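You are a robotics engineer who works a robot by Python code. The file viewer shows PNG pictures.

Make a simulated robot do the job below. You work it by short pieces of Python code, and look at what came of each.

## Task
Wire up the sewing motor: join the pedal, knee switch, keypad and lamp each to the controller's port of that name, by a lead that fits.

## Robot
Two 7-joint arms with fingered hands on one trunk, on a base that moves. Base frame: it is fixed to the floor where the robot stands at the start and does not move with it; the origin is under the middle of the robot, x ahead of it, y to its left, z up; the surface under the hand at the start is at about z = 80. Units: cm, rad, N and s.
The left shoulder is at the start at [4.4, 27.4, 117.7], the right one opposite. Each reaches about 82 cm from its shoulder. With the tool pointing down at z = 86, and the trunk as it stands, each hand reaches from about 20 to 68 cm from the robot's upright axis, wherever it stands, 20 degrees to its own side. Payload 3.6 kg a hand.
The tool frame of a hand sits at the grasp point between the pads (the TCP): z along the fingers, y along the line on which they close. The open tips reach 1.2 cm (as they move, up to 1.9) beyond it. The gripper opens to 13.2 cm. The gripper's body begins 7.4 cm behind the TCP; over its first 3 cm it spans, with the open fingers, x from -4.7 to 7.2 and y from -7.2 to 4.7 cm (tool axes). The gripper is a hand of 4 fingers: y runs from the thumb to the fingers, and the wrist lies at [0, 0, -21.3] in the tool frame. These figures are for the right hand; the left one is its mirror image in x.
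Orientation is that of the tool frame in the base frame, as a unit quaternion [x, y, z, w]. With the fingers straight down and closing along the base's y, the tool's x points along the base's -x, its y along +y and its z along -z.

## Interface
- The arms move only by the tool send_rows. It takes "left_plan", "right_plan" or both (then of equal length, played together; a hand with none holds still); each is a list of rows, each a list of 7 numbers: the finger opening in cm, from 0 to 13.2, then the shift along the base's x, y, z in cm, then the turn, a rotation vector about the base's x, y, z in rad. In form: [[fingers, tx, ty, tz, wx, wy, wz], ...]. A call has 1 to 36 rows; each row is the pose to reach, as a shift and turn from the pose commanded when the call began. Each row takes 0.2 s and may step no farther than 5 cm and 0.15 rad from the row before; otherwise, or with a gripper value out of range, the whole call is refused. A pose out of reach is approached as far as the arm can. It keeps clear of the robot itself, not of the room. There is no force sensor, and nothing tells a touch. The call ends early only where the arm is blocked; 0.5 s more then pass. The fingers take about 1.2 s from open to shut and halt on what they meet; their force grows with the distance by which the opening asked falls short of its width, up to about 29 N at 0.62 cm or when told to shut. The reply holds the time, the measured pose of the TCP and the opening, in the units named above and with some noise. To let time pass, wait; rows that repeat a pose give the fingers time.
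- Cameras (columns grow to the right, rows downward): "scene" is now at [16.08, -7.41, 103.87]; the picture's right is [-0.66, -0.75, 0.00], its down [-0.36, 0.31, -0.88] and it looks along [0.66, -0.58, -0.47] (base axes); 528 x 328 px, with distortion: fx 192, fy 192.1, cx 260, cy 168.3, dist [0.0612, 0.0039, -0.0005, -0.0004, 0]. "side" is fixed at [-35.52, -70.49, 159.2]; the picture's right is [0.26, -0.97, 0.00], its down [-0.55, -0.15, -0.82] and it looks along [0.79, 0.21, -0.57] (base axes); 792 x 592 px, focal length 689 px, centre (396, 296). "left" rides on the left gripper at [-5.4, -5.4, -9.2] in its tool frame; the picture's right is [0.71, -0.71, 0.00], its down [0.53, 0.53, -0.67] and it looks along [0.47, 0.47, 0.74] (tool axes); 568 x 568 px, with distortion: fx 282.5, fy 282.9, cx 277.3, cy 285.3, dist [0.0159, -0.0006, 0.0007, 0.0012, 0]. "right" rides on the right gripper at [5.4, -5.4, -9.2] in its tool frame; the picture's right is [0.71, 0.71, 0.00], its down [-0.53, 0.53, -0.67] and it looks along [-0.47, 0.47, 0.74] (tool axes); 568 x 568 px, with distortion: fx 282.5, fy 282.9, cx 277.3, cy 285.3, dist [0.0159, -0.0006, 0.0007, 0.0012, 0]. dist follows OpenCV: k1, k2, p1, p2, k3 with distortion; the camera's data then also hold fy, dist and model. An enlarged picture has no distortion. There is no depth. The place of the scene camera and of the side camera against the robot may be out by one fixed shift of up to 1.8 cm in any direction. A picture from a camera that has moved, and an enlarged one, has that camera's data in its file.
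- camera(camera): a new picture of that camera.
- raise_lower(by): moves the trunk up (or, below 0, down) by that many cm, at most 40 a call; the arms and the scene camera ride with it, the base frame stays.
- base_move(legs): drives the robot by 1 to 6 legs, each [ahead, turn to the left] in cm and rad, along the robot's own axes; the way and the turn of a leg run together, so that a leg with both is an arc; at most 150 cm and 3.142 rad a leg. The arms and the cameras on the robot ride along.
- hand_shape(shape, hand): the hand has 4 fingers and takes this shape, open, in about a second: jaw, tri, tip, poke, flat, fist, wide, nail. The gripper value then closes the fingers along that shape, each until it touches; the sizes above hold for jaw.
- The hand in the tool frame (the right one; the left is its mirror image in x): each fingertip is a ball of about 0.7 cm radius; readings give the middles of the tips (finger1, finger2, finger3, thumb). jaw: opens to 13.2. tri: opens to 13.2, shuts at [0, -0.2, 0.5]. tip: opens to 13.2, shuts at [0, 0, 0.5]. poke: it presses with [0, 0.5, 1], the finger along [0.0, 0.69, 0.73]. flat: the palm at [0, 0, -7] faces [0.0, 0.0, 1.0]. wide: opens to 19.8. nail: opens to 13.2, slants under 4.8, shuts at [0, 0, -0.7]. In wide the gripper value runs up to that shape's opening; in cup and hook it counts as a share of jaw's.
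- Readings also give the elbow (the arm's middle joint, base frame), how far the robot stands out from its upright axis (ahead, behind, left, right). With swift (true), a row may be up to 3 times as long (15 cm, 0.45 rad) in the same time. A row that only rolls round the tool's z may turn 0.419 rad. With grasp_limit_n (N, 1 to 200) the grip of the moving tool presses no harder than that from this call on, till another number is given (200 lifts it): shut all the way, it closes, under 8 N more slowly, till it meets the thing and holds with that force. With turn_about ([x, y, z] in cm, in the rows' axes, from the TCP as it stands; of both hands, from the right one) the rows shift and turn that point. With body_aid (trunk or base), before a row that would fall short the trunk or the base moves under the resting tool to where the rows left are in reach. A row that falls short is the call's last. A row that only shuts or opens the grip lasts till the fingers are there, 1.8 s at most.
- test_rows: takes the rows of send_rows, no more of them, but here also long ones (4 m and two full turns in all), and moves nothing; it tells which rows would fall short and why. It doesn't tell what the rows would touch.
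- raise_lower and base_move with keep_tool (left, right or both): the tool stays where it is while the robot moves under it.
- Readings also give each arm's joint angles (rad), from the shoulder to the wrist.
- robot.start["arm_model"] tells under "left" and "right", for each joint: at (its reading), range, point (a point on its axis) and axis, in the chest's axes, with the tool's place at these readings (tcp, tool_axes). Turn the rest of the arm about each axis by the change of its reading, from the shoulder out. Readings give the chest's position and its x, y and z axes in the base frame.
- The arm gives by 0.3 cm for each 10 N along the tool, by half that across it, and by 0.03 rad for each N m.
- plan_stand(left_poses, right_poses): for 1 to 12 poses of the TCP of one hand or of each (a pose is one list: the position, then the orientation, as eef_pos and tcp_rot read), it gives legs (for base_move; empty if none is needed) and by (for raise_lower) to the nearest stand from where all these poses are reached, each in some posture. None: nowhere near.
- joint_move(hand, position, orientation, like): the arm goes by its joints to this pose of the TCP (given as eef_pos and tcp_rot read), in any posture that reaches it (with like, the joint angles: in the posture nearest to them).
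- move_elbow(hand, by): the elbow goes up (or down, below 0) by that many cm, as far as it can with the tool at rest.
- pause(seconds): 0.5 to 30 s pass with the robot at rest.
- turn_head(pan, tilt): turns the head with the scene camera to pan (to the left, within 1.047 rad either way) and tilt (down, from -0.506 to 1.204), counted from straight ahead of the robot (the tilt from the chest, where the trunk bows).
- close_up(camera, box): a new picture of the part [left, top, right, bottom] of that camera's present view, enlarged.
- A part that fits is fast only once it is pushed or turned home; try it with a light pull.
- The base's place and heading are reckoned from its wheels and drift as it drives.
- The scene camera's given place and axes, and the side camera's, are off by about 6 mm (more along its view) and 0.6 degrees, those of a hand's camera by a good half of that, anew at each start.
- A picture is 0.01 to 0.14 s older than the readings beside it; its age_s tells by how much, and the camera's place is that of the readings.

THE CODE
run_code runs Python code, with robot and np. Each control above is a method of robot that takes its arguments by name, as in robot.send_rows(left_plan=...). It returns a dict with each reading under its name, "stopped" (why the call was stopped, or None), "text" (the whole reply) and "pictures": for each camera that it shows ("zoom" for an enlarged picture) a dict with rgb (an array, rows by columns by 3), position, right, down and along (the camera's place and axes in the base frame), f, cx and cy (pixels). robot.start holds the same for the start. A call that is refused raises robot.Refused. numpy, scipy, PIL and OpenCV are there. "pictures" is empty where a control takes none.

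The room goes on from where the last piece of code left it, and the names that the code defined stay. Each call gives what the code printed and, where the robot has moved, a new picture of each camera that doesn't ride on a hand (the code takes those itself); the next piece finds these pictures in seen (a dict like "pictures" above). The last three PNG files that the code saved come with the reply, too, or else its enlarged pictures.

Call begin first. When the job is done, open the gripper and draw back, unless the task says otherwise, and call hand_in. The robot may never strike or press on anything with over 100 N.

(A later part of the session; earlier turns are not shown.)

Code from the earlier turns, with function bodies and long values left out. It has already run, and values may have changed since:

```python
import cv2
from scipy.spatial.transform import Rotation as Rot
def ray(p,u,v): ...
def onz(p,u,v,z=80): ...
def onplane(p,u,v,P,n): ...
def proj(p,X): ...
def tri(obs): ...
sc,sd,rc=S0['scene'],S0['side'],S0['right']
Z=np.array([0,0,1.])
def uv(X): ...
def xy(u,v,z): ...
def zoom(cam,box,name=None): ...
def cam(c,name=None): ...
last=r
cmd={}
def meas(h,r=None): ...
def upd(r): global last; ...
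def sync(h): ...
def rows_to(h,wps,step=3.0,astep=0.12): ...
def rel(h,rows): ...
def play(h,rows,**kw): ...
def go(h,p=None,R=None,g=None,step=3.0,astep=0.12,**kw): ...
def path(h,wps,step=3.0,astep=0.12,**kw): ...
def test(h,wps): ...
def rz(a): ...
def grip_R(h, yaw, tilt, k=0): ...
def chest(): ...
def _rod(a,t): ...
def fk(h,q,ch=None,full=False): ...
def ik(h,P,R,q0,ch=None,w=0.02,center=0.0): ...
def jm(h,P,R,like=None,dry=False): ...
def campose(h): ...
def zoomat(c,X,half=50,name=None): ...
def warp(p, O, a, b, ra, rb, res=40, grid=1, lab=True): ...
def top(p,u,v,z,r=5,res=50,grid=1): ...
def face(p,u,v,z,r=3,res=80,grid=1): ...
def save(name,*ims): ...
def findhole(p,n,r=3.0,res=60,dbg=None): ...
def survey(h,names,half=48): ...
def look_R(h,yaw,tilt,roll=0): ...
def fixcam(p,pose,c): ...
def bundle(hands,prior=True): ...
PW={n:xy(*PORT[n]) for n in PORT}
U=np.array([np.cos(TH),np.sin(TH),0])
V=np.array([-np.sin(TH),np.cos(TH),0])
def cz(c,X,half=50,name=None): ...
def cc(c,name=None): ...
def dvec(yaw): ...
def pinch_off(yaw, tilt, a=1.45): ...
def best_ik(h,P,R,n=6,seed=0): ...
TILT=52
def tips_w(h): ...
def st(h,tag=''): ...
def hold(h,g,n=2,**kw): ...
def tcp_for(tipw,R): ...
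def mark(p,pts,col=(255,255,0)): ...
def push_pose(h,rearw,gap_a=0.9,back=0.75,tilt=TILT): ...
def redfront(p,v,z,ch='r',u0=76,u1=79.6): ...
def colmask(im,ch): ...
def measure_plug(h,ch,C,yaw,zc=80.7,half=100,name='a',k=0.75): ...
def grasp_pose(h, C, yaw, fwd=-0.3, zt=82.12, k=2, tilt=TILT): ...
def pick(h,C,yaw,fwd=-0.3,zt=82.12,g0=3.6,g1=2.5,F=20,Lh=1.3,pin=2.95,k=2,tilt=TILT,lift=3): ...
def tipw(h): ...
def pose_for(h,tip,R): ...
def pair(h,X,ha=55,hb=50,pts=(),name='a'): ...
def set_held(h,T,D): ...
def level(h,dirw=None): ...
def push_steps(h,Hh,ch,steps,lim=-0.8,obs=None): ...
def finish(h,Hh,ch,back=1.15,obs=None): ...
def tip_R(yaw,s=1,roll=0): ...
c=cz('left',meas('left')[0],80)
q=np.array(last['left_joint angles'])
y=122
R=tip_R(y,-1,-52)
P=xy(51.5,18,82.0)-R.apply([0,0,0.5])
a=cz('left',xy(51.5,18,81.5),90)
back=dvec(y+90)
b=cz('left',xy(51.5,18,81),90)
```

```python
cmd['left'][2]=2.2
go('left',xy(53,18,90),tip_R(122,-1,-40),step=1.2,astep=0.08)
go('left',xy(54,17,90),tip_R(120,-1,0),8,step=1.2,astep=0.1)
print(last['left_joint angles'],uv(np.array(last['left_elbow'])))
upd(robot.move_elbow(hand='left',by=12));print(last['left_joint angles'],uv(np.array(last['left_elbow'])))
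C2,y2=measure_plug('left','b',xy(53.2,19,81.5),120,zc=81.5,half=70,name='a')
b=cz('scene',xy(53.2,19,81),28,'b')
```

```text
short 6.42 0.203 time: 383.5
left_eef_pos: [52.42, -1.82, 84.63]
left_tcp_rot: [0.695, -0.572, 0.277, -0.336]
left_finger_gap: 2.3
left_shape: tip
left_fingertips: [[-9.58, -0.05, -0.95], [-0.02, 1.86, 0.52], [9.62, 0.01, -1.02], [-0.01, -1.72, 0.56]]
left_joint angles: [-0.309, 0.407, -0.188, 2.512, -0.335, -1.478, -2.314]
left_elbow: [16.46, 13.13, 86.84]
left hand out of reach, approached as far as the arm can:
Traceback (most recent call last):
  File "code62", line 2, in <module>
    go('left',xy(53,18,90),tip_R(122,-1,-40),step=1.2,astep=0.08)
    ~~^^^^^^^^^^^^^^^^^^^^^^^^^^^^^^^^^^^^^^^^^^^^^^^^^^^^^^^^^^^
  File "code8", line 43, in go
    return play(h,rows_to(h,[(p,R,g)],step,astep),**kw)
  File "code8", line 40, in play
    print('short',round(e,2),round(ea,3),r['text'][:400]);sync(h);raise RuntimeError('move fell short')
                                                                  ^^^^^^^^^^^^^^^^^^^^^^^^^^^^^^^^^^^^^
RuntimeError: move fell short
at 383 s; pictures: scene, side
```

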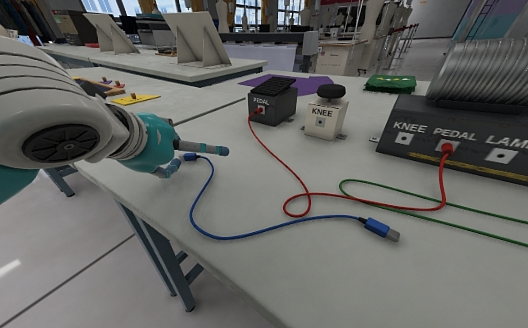

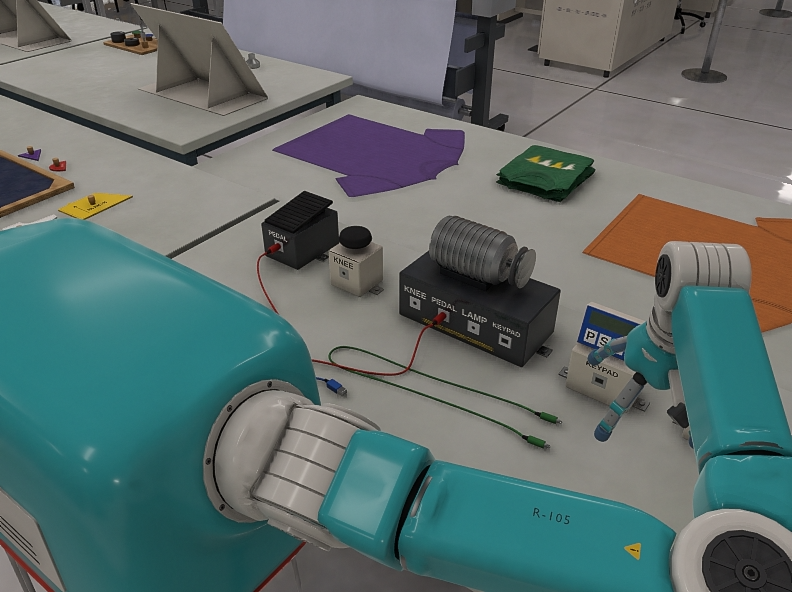

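```python
P0=cmd['left'][0].copy();print(uv(P0),tips_w('left'))
wps=[(P0+2.5*U+0.8*Z+0.5*V,cmd['left'][1]),(P0+7*U+3.5*Z+1*V,tip_R(122,-1,-45)),(xy(58,19,90),tip_R(122,-1,-35))]
t=test('left',wps);print(t)
if t.startswith('every'):
    path('left',wps,step=2.0,astep=0.1);print(last['left_joint angles'],uv(np.array(last['left_elbow'])))
    upd(robot.move_elbow(hand='left',by=18));print(last['left_joint angles'],uv(np.array(last['left_elbow'])))
```

```text
[49.67 16.85 84.63] [[44.02 24.62 85.25]
 [49.03 16.47 82.85]
 [54.05  8.25 85.26]
 [50.95 17.66 85.63]]
every row is in reach
left fingertips at the last pose, as now bent (base frame): [[58.7, 6.5, 90.8], [59.9, -3.0, 88.6], [62.4, -12.3, 90.9], [62.7, -2.5, 90.6]]
[0.209, 0.443, 0.073, 2.297, 0.108, -1.977, -2.487] [27.79 19.44 87.58]
[0.401, 1.255, -0.52, 2.307, 0.651, -1.621, -1.641] [ 29.29  34.58 106.21]
at 387 s; pictures: scene, side
```

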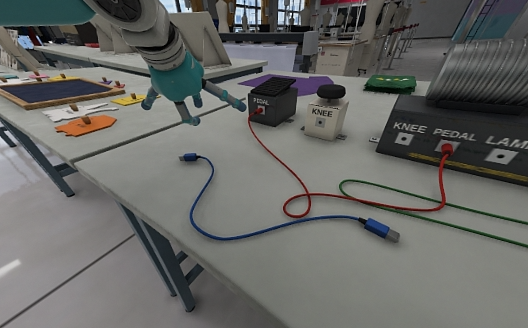

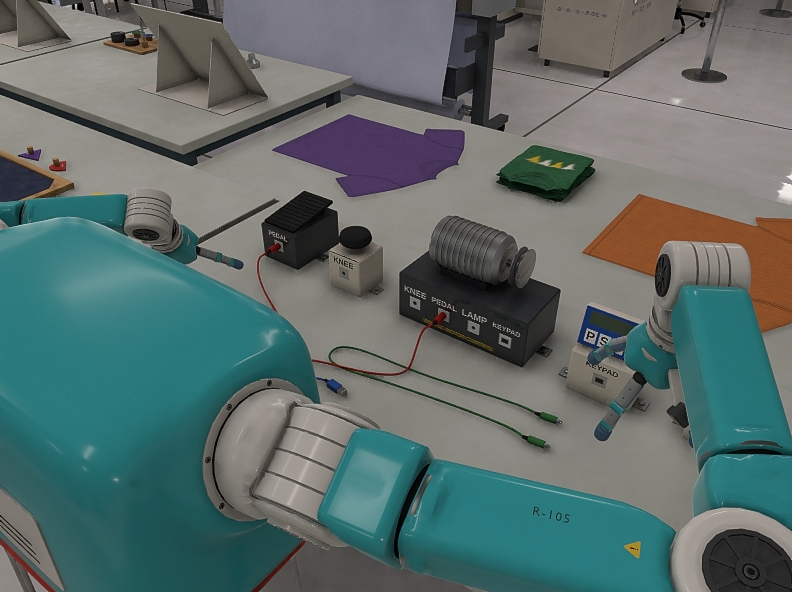

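```python
go('left',xy(58,10,100),tip_R(122,-1,0))
upd(robot.hand_shape(shape='jaw',hand='left'));cmd['left'][2]=13.2
upd(robot.turn_head(pan=-0.35,tilt=0.55))
s=cam('scene');print(uv(onz(sd,540,439,80.6)),uv(onz(sd,548,423,80.6)))
C=xy(61.5,-52,80.6);yaw=-100
P,R=grasp_pose('right',C,yaw)
print(last['right_joint angles']);print([(q.round(2).tolist(),round(m,2)) for q,m in best_ik('right',P,R)])
path('right',[(xy(60,-58,104),grip_R('right',yaw,10,2),6),(P+[0,0,12],R),(P+[0,0,5],R)]);upd(robot.pause(seconds=0.5))
print(last['right_joint angles'])
p=cc('right','b')
Cg,yg=measure_plug('right','g',C,yaw,zc=80.6,k=0.7)
```

```text
[ 64.49 -53.05  80.6 ] [ 68.31 -52.55  80.6 ]
[0.564, 1.529, -0.197, 1.916, 1.681, -1.597, -0.77]
[([1.59, 0.45, -2.11, 1.35, -1.54, 1.65, 2.13], np.float64(0.36)), ([1.56, 0.47, -2.07, 1.35, 1.56, -1.68, -1.01], np.float64(0.33))]
[1.597, 0.555, -1.967, 1.45, 1.538, -1.782, -1.002]
Traceback (most recent call last):
  File "code64", line 11, in <module>
    Cg,yg=measure_plug('right','g',C,yaw,zc=80.6,k=0.7)
          ~~~~~~~~~~~~^^^^^^^^^^^^^^^^^^^^^^^^^^^^^^^^^
  File "code36", line 10, in measure_plug
    i=min(range(1,N),key=lambda i:np.hypot(*(ce[i]-r*res)))
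ValueError: min() iterable argument is empty
at 396 s; pictures: scene, side, b.png
```

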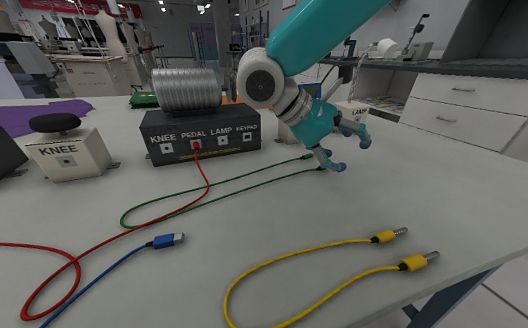

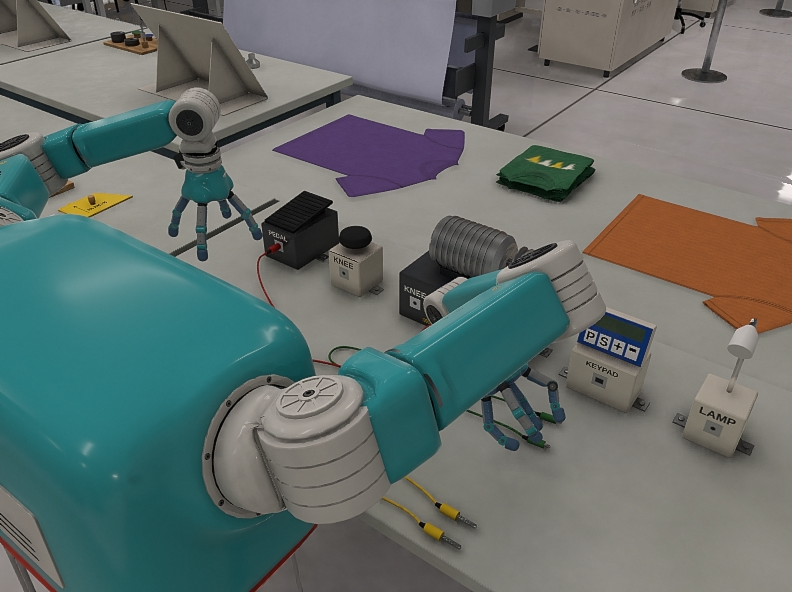

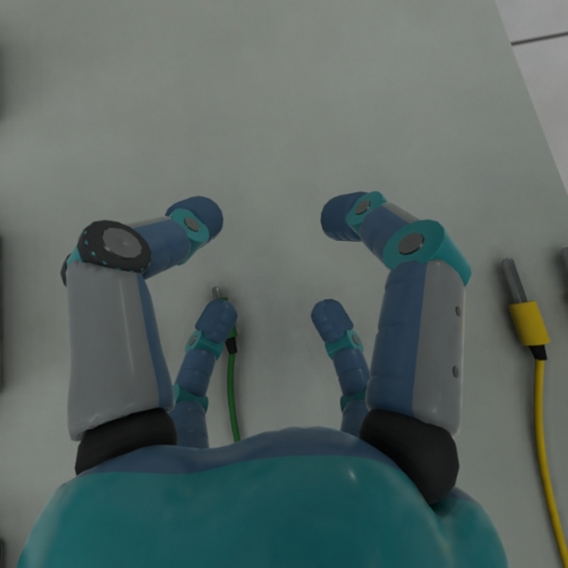

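```python
C=onz(p,226,318,80.6);print(uv(C));yaw=-90
P,R=grasp_pose('right',C,yaw);go('right',P+[0,0,4],R);upd(robot.pause(seconds=0.5))
Cg,yg=measure_plug('right','g',C,yaw,zc=80.55,k=0.7)
```

```text
[ 64.77 -51.38  80.6 ]
centre [ 64.96 -51.48] yaw -83.1 len 2.73 wid 1.17
at 397 s; pictures: scene, side, a.png
```

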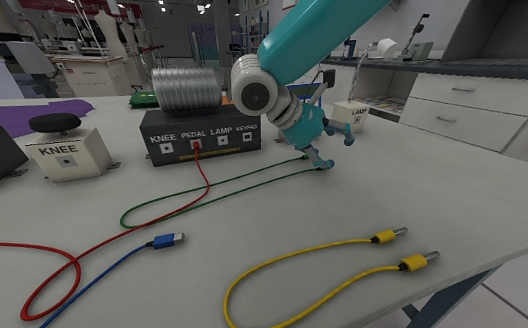

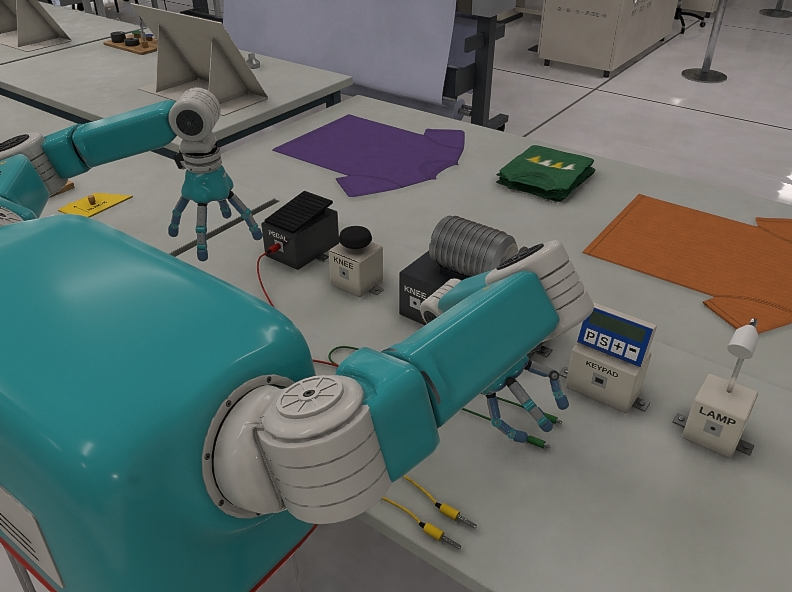

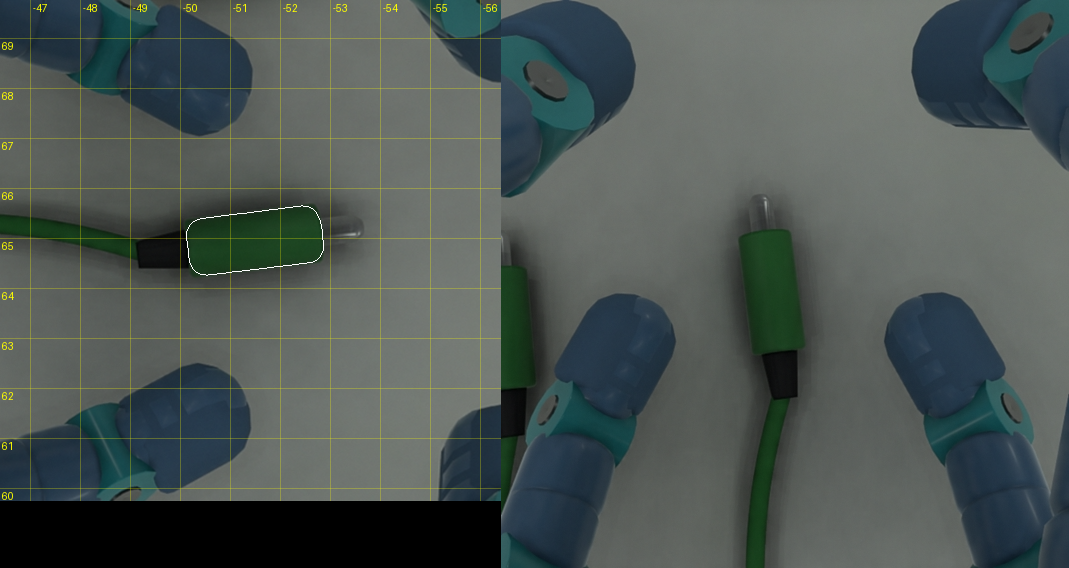

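```python
pick('right',Cg,yg,fwd=-0.55,zt=81.88,g0=3.2,g1=2.15,F=15,pin=0.93)
```

```text
pre err [0.05 0.09 0.18] rot [0.04 0.03 0.18] gap 2.15 tips [[1.65, -0.03, 0.49], [0.01, 1.68, 0.51], [-1.64, 0.02, 0.45], [0.03, -1.77, 0.52]]
[82.69 80.82 80.86 82.74]
shut err [0.01 0.08 0.1 ] rot [-0.07 -0.08  0.28] gap 0.75 tips [[0.57, 0.05, 0.32], [-0.02, 1.25, 0.4], [-1.29, 0.03, 0.38], [0.0, -0.35, 0.39]]
up err [ 0.02  0.09 -0.19] rot [-0.05  0.11  0.06] gap 0.75 tips [[0.57, 0.05, 0.32], [-0.02, 1.25, 0.4], [-1.29, 0.03, 0.38], [0.0, -0.35, 0.39]]
at 406 s; pictures: scene, side, a.png
```

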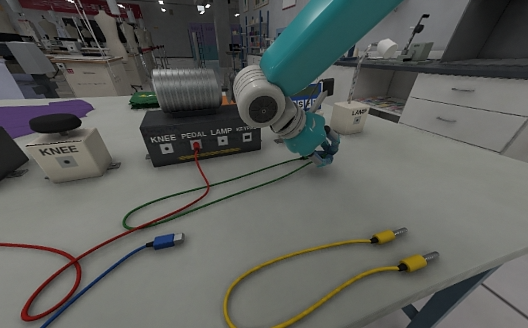

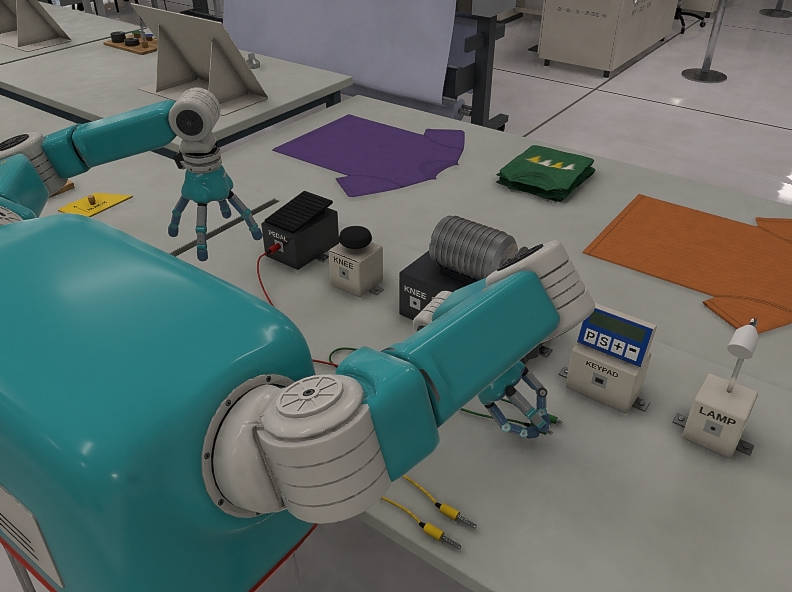

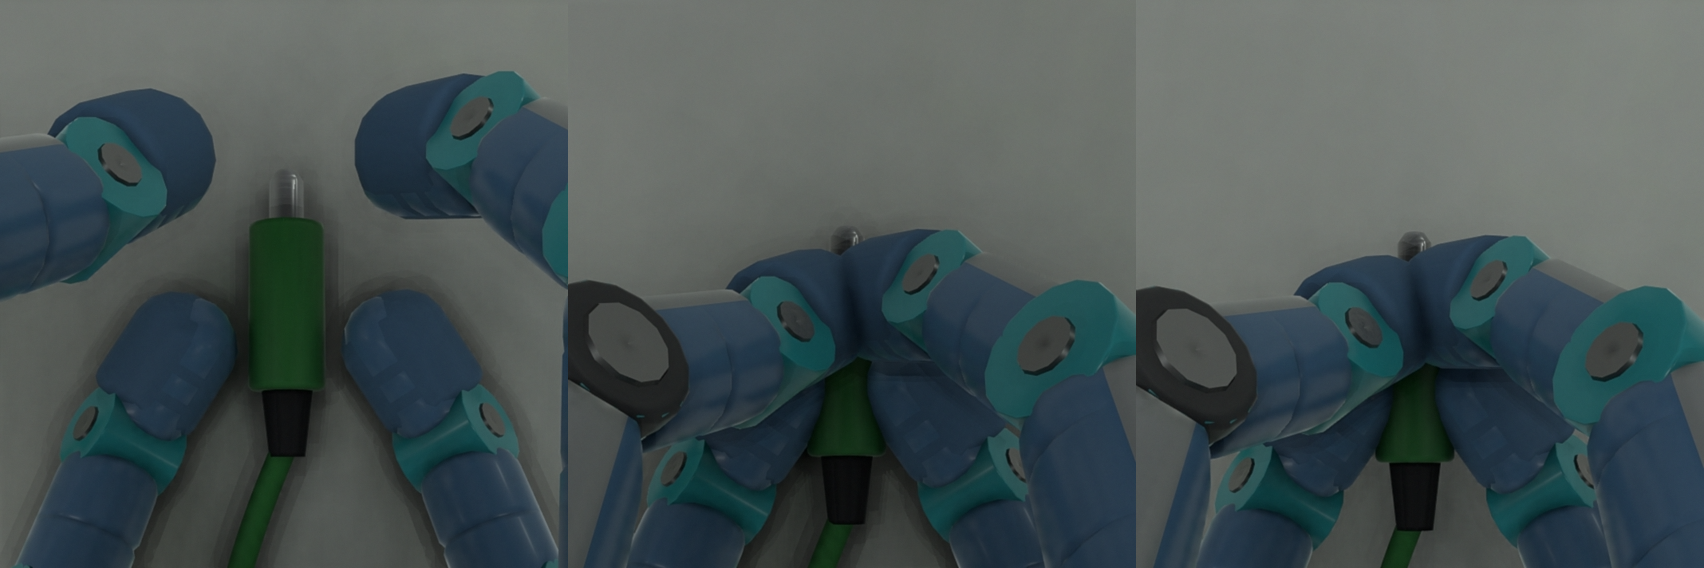

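```python
ims=[]
go('right',xy(63,-68,86.5),step=1.2);ims.append(cam('scene')['rgb'])
go('right',xy(62,-85,87),grip_R('right',-70,TILT,2),step=1.2);ims.append(cam('scene')['rgb'])
save('a',*ims);st('right')
```

```text
err [ 0.06  0.1  -0.13] rot [ 0.08 -0.24 -0.15] gap 0.75 tips [[0.63, -0.01, 0.41], [-0.02, 1.25, 0.4], [-1.28, -0.03, 0.31], [-0.02, -0.45, 0.3]]
at 413 s; pictures: scene, side, a.png
```

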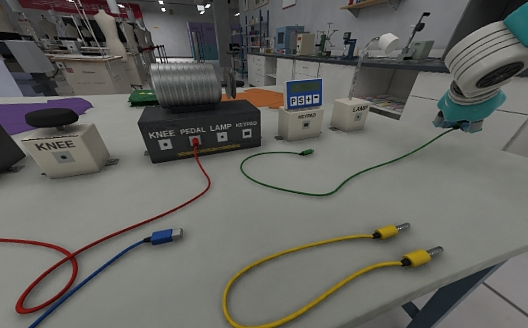

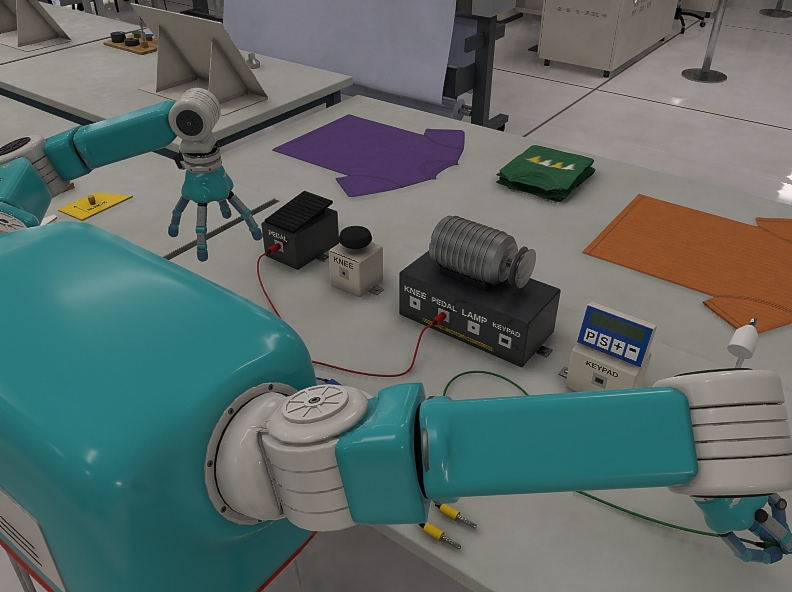

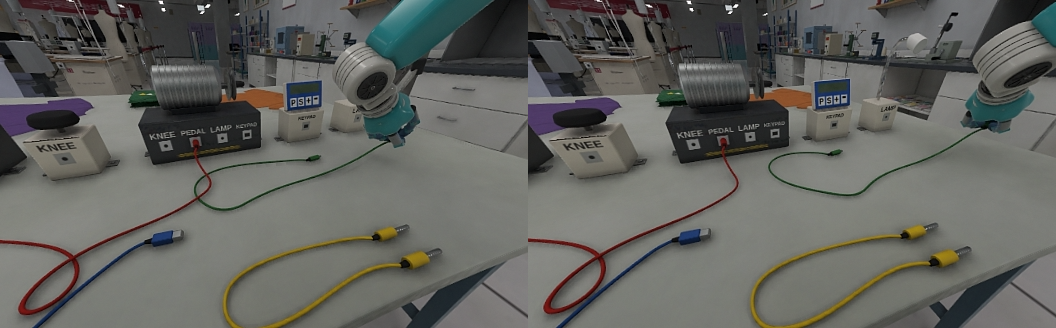

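```python
s=cc('scene')
print('shade',[ (uv(x[0]),x[1]) for x in [tri([(sd,741,351),(sc,397,61)]),tri([(sd,741,351),(s,391,43)])]])
z=cz('scene',xy(80,-73,95),40,'a');z2=zoom('side',[680,300,790,380],'b')
Rins=grip_R('right',0,TILT,2)
P=pose_for('right',PW['lamp'],Rins);print(uv(P),'camera',uv(P+Rins.apply([5.4,-5.4,-9.2])))
```

```text
shade [(array([ 74.39, -73.85, 102.75]), array([0.95, 0.95])), (array([ 74.99, -73.78, 102.32]), array([0.96, 0.96]))]
[ 77.07 -72.75  85.94] camera [ 74.52 -72.75  97.63]
at 415 s; pictures: a.png, b.png
```

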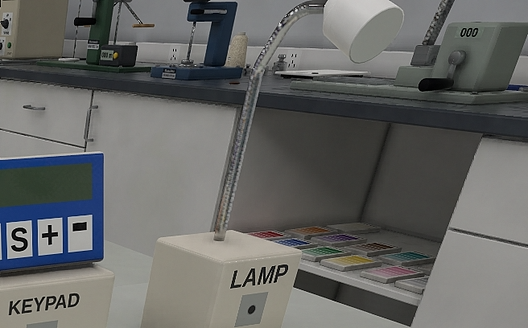

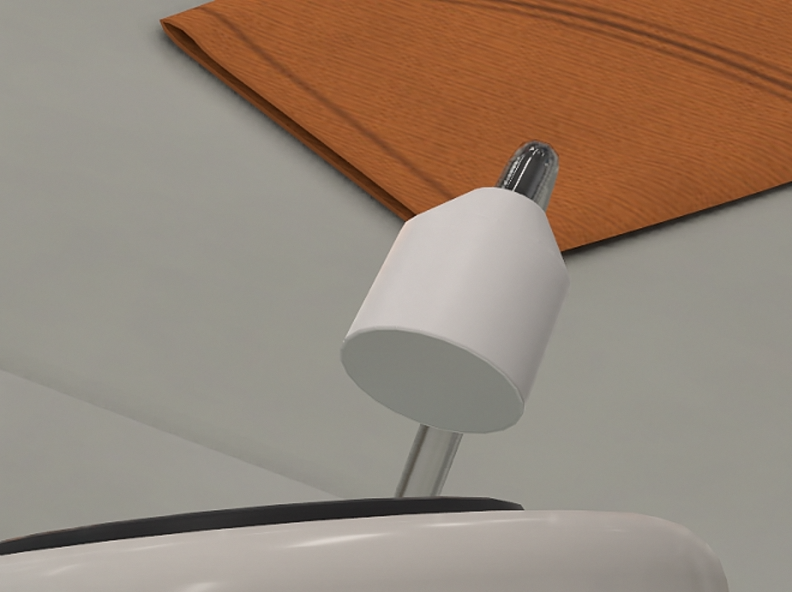

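```python
def rollU(a): return Rot.from_rotvec(U*np.radians(a))
Rins=rollU(40)*grip_R('right',0,TILT,2)
P=pose_for('right',PW['lamp'],Rins);print(uv(P),'camera',uv(P+Rins.apply([5.4,-5.4,-9.2])),'housing',uv(P+Rins.apply([7.4,-7.4,-11.5])))
print(ik('right',P,Rins,np.array(last['right_joint angles']),center=0.1,w=0.05))
Ro=grip_R('left',-72,28,0);Po=xy(64,-29,95)
print(ik('left',Po,Ro,np.array(last['left_joint angles']),center=0.1,w=0.05))
path('left',[(xy(60,-10,100),grip_R('left',-65,20,0)),(Po,Ro)])
print(last['left_joint angles'])
path('right',[(pose_for('right',PW['lamp']-12*U-4*V+2*Z,Rins),Rins),(pose_for('right',PW['lamp']-4*U,Rins),Rins)],step=1.2,astep=0.08)
upd(robot.pause(seconds=0.5))
T,D=tipw('right');print(uv(T),last['right_joint angles'])
a,b=pair('right',T+1*U,90,48,[T,T-0.93*D,PW['lamp']])
```

```text
[ 77.07 -73.67  85.59] camera [ 74.52 -81.18  94.54] housing [ 74.45 -83.52  97.33]
(array([ 1.  ,  1.28, -1.59,  1.06,  0.42,  0.51, -1.94]), np.float64(0.0006013261362703782), np.float64(0.9715542035894627))
(array([ 1.3 ,  0.36, -0.99,  1.53,  1.25, -1.31, -0.72]), np.float64(0.00024139244134677978), np.float64(0.6963631574747751))
[1.304, 0.356, -0.981, 1.529, 1.25, -1.326, -0.712]
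[ 75.84 -72.56  84.37] [0.316, 1.117, -0.319, 1.246, -1.063, 0.609, -1.051]
at 425 s; pictures: scene, side, a.png
```

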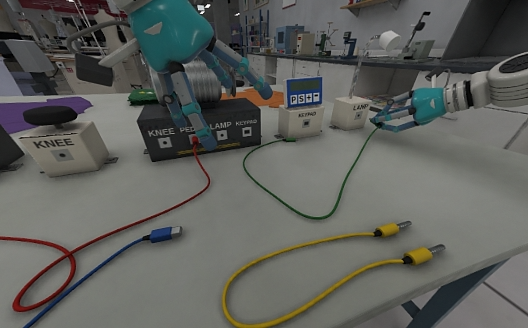

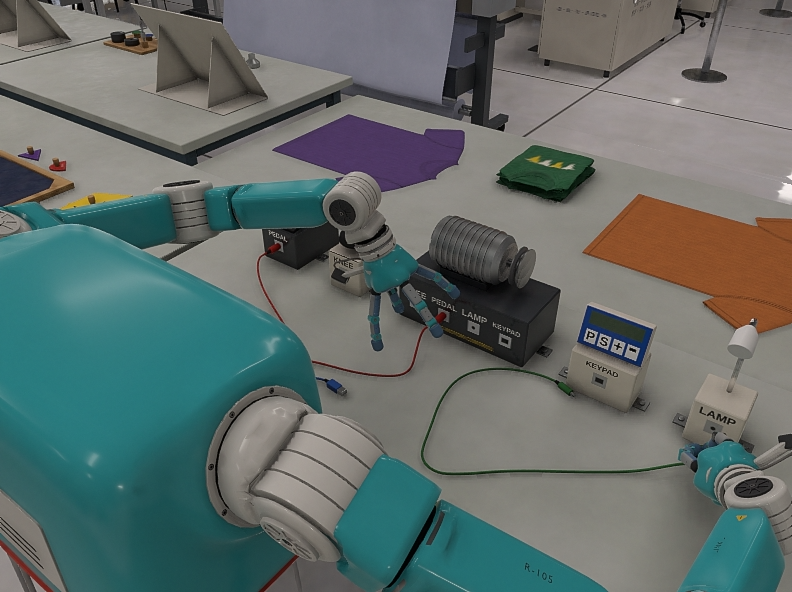

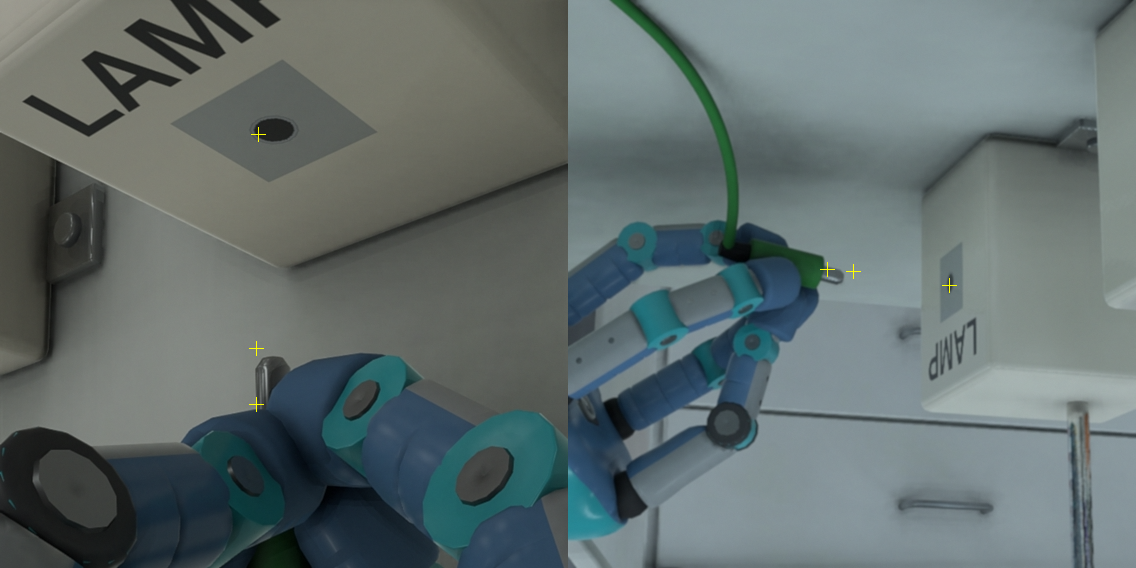

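```python
def axis_from(a,a1,a2,b,b1,b2):
    n1=np.cross(ray(a,*a1)[1],ray(a,*a2)[1]);n2=np.cross(ray(b,*b1)[1],ray(b,*b2)[1]);D=np.cross(n1,n2);D/=np.linalg.norm(D)
    return D if D@U>0 else -D
T,e1=tri([(a,270,360),(b,275,277)]);Hh,e2=tri([(a,274,130),(b,383,282)]);print(uv(T),e1,uv(Hh),e2)
D=axis_from(a,(270,360),(276,560),b,(275,277),(160,248));print(uv(D),np.degrees(np.arccos(D@U)))
print('elbow',uv(np.array(last['right_elbow'])))
set_held('right',T,D);Rins=level('right')
P=pose_for('right',Hh,Rins);print('camera',uv(P+Rins.apply([5.4,-5.4,-9.2])),'housing',uv(P+Rins.apply([7.4,-7.4,-11.5])))
print('tips at tip-in-hole',np.array([uv(P+Rins.apply(t)) for t in last['right_fingertips']]))
go('right',pose_for('right',Hh-3*U,Rins),Rins,step=0.6,astep=0.05)
go('right',pose_for('right',Hh-0.9*U,Rins),Rins,step=0.6);upd(robot.pause(seconds=0.5));st('right')
T,D=tipw('right');a,b=pair('right',Hh-1.5*U,80,48,[])
```

```text
[ 75.56 -72.94  84.49] [0.02 0.02] [ 79.56 -72.91  84.33] [0.01 0.01]
[ 0.99 -0.08  0.13] 8.84507991123202
elbow [ 28.54 -77.45 101.23]
camera [ 76.94 -81.27  94.73] housing [ 77.43 -83.59  97.49]
tips at tip-in-hole [[ 78.44 -74.05  85.3 ]
 [ 77.25 -73.71  84.32]
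 [ 77.32 -72.35  85.48]
 [ 77.79 -73.54  85.48]]
 err [ 0.1   0.05 -0.27] rot [ 0.24  0.21 -0.05] gap 0.64 tips [[0.78, -0.11, 0.5], [-0.02, 1.25, 0.4], [-1.26, -0.04, 0.4], [0.0, -0.02, 0.18]]
at 428 s; pictures: scene, side, a.png
```

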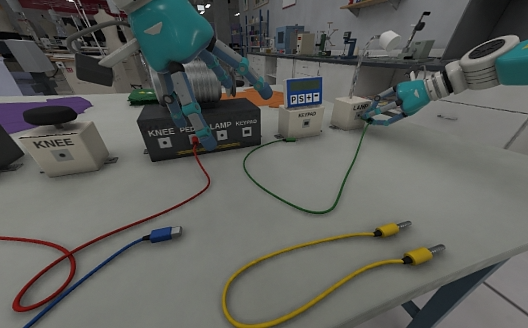

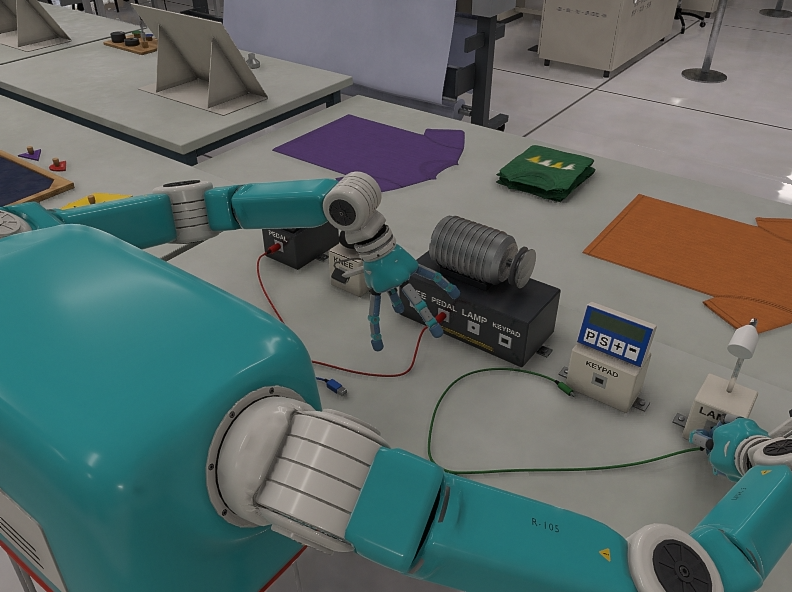

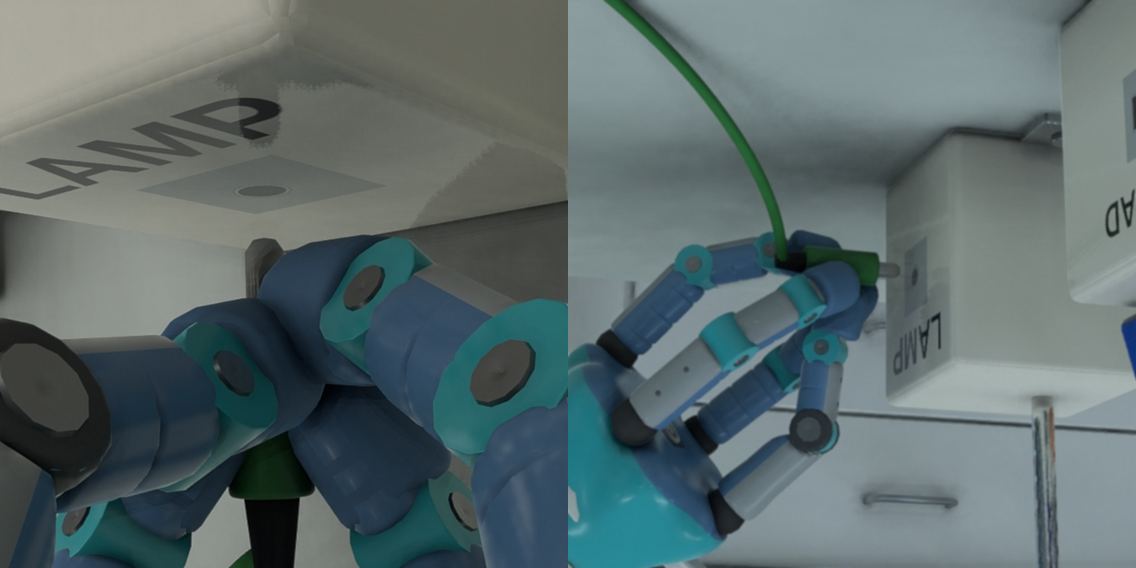

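```python
def crop(p,c,r=60,k=4):
    # enlarged crop as a camera of its own
    u,v=int(round(c[0])),int(round(c[1]));H,W=p['rgb'].shape[:2];u=min(max(u,r),W-r);v=min(max(v,r),H-r)
    q=dict(p);im=p['rgb'][v-r:v+r,u-r:u+r].astype(float);im=np.clip(im*(150/np.percentile(im,90)),0,255).astype(np.uint8)
    q['rgb']=cv2.resize(im,None,fx=k,fy=k,interpolation=cv2.INTER_CUBIC)
    q['f']=p['f']*k;q['fy']=p.get('fy',p['f'])*k;q['cx']=(p['cx']-(u-r)+0.5)*k-0.5;q['cy']=(p['cy']-(v-r)+0.5)*k-0.5
    return q
def fine(h,Hh,back=0.45,rb=60,kb=5,o=None,ra=142):
    o=o or ('left' if h=='right' else 'right');X=Hh-back*U
    a=cz(h,X,48);b=cz(o,X,48 if o!='scene' else 28)
    a=crop(a,proj(a,X),ra,2);b=crop(b,proj(b,X),rb,kb);save('a',a['rgb'],b['rgb']);print('b starts at x =',a['rgb'].shape[1]);return a,b
a,b=fine('right',Hh)
```

```text
b starts at x = 568
at 428 s; pictures: a.png
```

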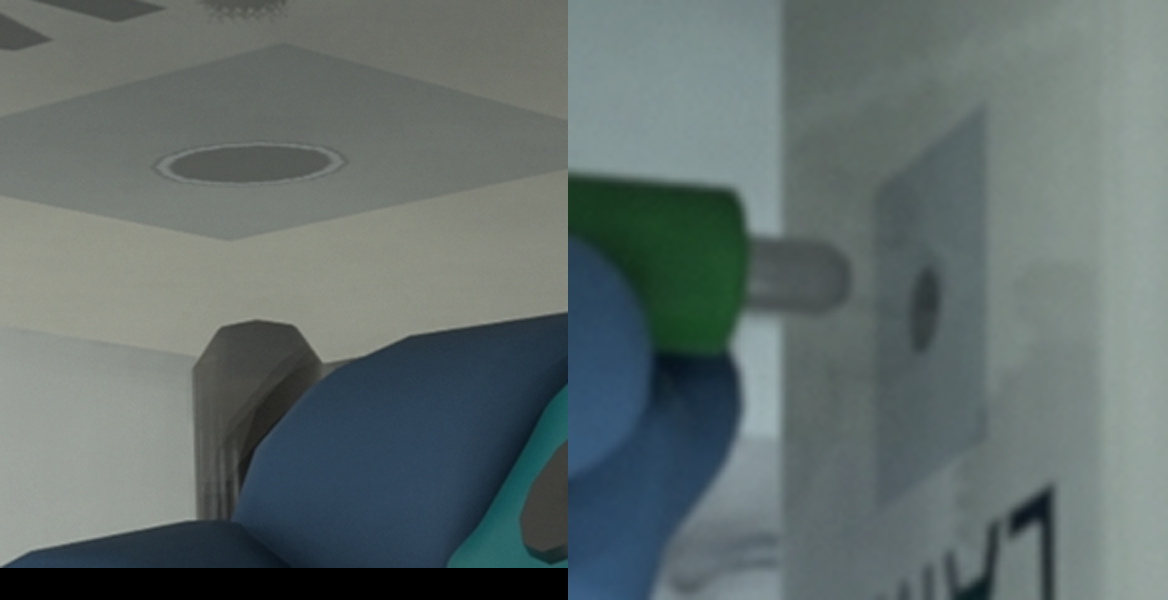

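```python
def align(h,a,b,ta,tb,ha,hb,stand=0.2,**kw):
    global Hh
    T,e1=tri([(a,*ta),(b,*tb)]);Hh,e2=tri([(a,*ha),(b,*hb)]);d=Hh-T;print('tip',uv(T),e1,'hole',uv(Hh),e2,'d',uv(d))
    go(h,cmd[h][0]+d-stand*U,step=0.4);upd(robot.pause(seconds=0.6));st(h)
    return fine(h,Hh,**kw)
a,b=align('right',a,b,(258,327),(278,277),(251,163),(358,309))
```

```text
tip [ 78.92 -72.71  84.24] [0.07 0.07] hole [ 79.56 -72.83  84.39] [0.07 0.07] d [ 0.64 -0.12  0.15]
 err [ 0.03  0.02 -0.15] rot [ 0.2   0.32 -0.16] gap 0.64 tips [[0.78, -0.11, 0.5], [-0.02, 1.25, 0.4], [-1.26, -0.04, 0.4], [0.0, -0.02, 0.18]]
b starts at x = 568
at 429 s; pictures: scene, side, a.png
```

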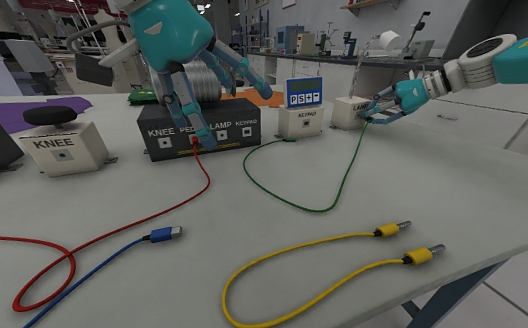

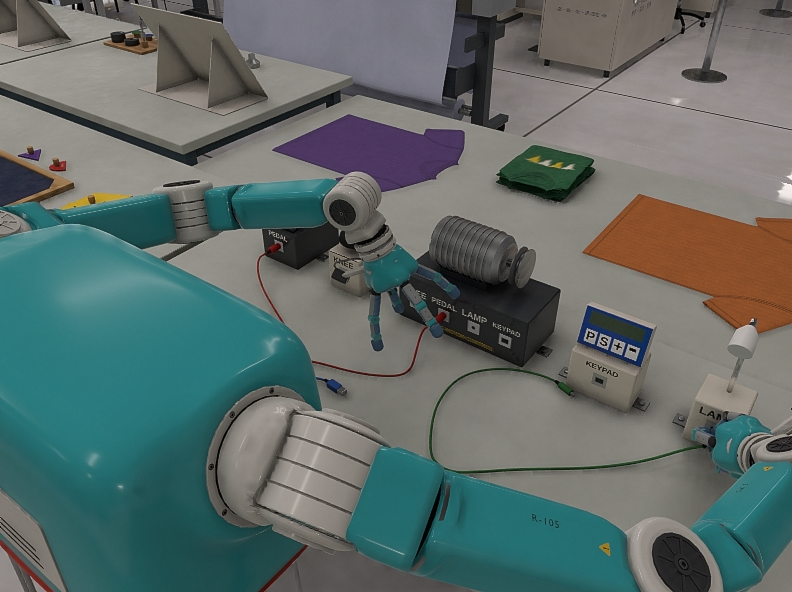

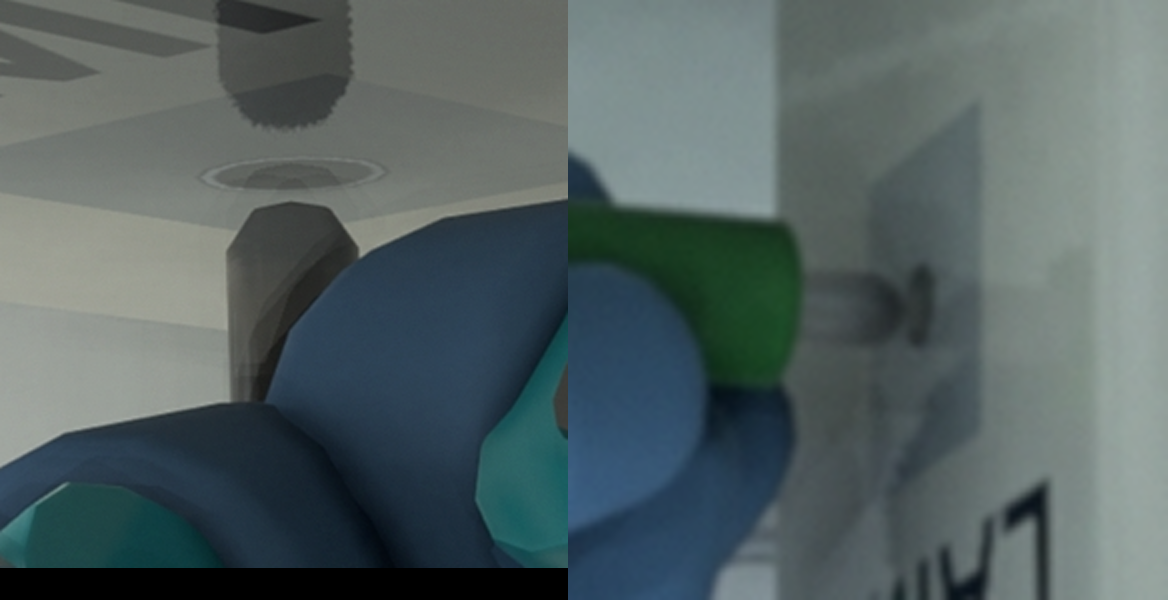

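```python
def push_steps(h,Hh,steps,lim=-0.8,obs=None,rb=85,kb=2,dirn=None):
    o=obs or ('left' if h=='right' else 'right');ims=[]
    for s in steps:
        go(h,cmd[h][0]+s*(U if dirn is None else dirn),step=0.3);upd(robot.pause(seconds=0.5));e=uv(meas(h)[0]-cmd[h][0])
        X=Hh-1.2*U;b=cz(o,X,48 if o!='scene' else 28);ims.append(crop(b,proj(b,X),rb,kb)['rgb'])
        print(s,'err',e,'u',round(uv(meas(h)[0])[0],2))
        if e[0]<lim: break
    while len(ims)%4: ims.append(ims[-1]*0)
    save('a',np.vstack([np.hstack(ims[i:i+4]) for i in range(0,len(ims),4)]))
push_steps('right',Hh,[0.35,0.3,0.25,0.25,0.2,0.2],lim=-0.5)
a=cz('right',Hh-1.5*U,80,'b')
```

```text
0.35 err [ 0.15  0.12 -0.22] u 77.7
0.3 err [-0.04  0.06 -0.09] u 77.81
0.25 err [-0.24  0.15 -0.11] u 77.86
0.25 err [-0.27  0.04 -0.2 ] u 78.07
0.2 err [-0.43  0.06 -0.17] u 78.12
0.2 err [-0.61  0.05 -0.18] u 78.13
at 436 s; pictures: scene, side, a.png, b.png
```

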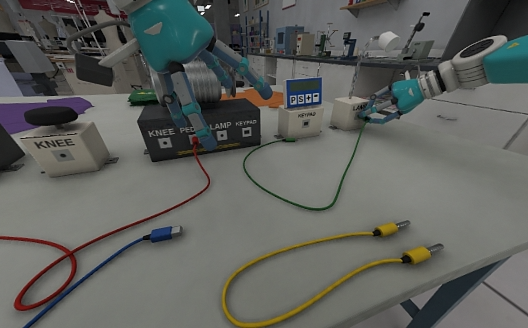

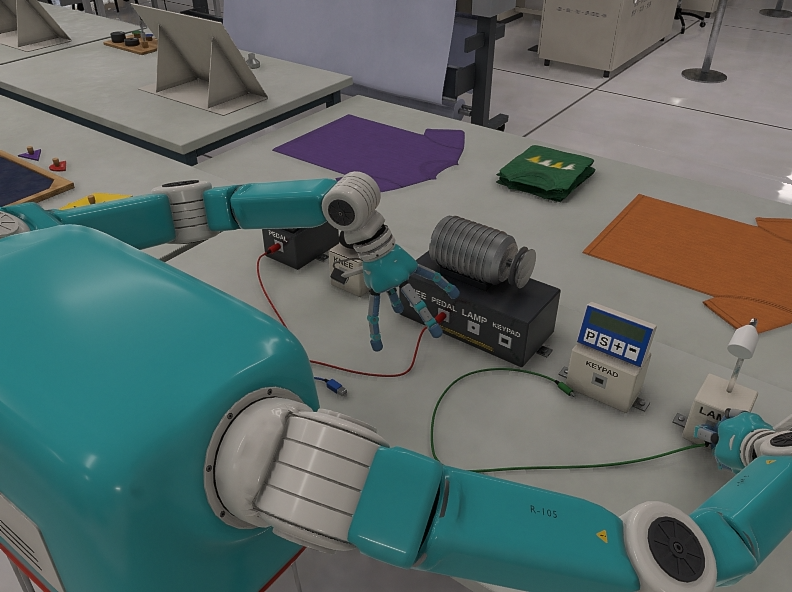

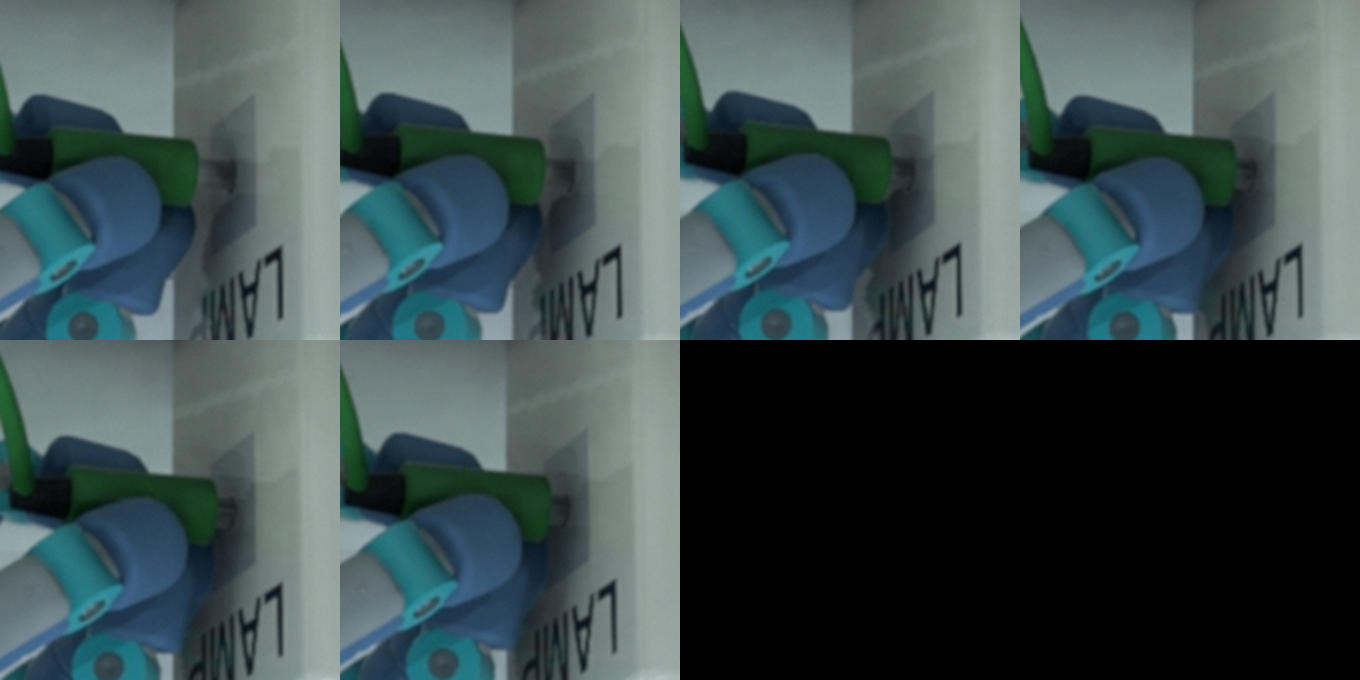

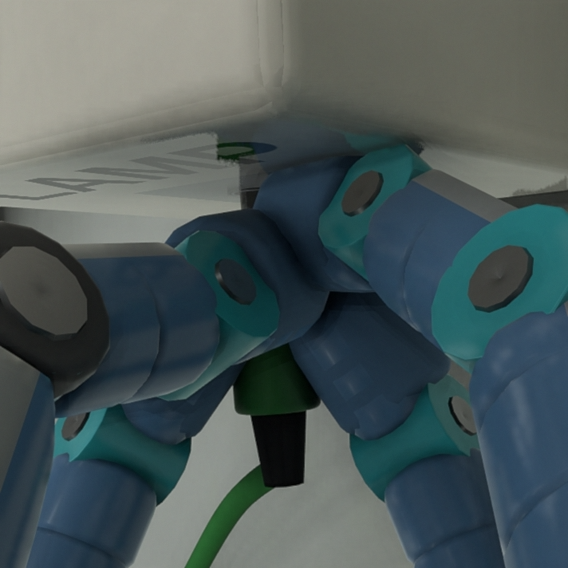

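```python
go('right',cmd['right'][0]-0.6*U,step=0.3);st('right')
hold('right',0,4,grasp_limit_n=1);upd(robot.pause(seconds=0.5));st('right')
X=Hh-1.2*U;ims=[]
b=cz('left',X,48);ims.append(crop(b,proj(b,X),85,3)['rgb'])
go('right',cmd['right'][0]-0.3*U,step=0.15);st('right')
b=cz('left',X,48);ims.append(crop(b,proj(b,X),85,3)['rgb'])
save('a',*ims)
```

```text
err [-0.04  0.09 -0.15] rot [ 0.12  0.39 -0.19] gap 0.72 tips [[0.76, -0.02, 0.51], [-0.02, 1.25, 0.4], [-1.26, -0.04, 0.4], [0.03, 0.16, 0.08]]
 err [-0.14  0.09 -0.07] rot [ 0.32  0.22 -0.2 ] gap 0.62 tips [[0.77, 0.02, 0.61], [-0.03, 1.48, 0.6], [-1.52, -0.02, 0.5], [0.05, -0.26, 0.33]]
 err [ 0.12  0.   -0.02] rot [ 0.1   0.2  -0.13] gap 0.51 tips [[0.94, -0.02, 0.75], [-0.03, 1.48, 0.6], [-1.53, 0.03, 0.51], [0.04, -0.26, 0.25]]
at 439 s; pictures: scene, side, a.png
```

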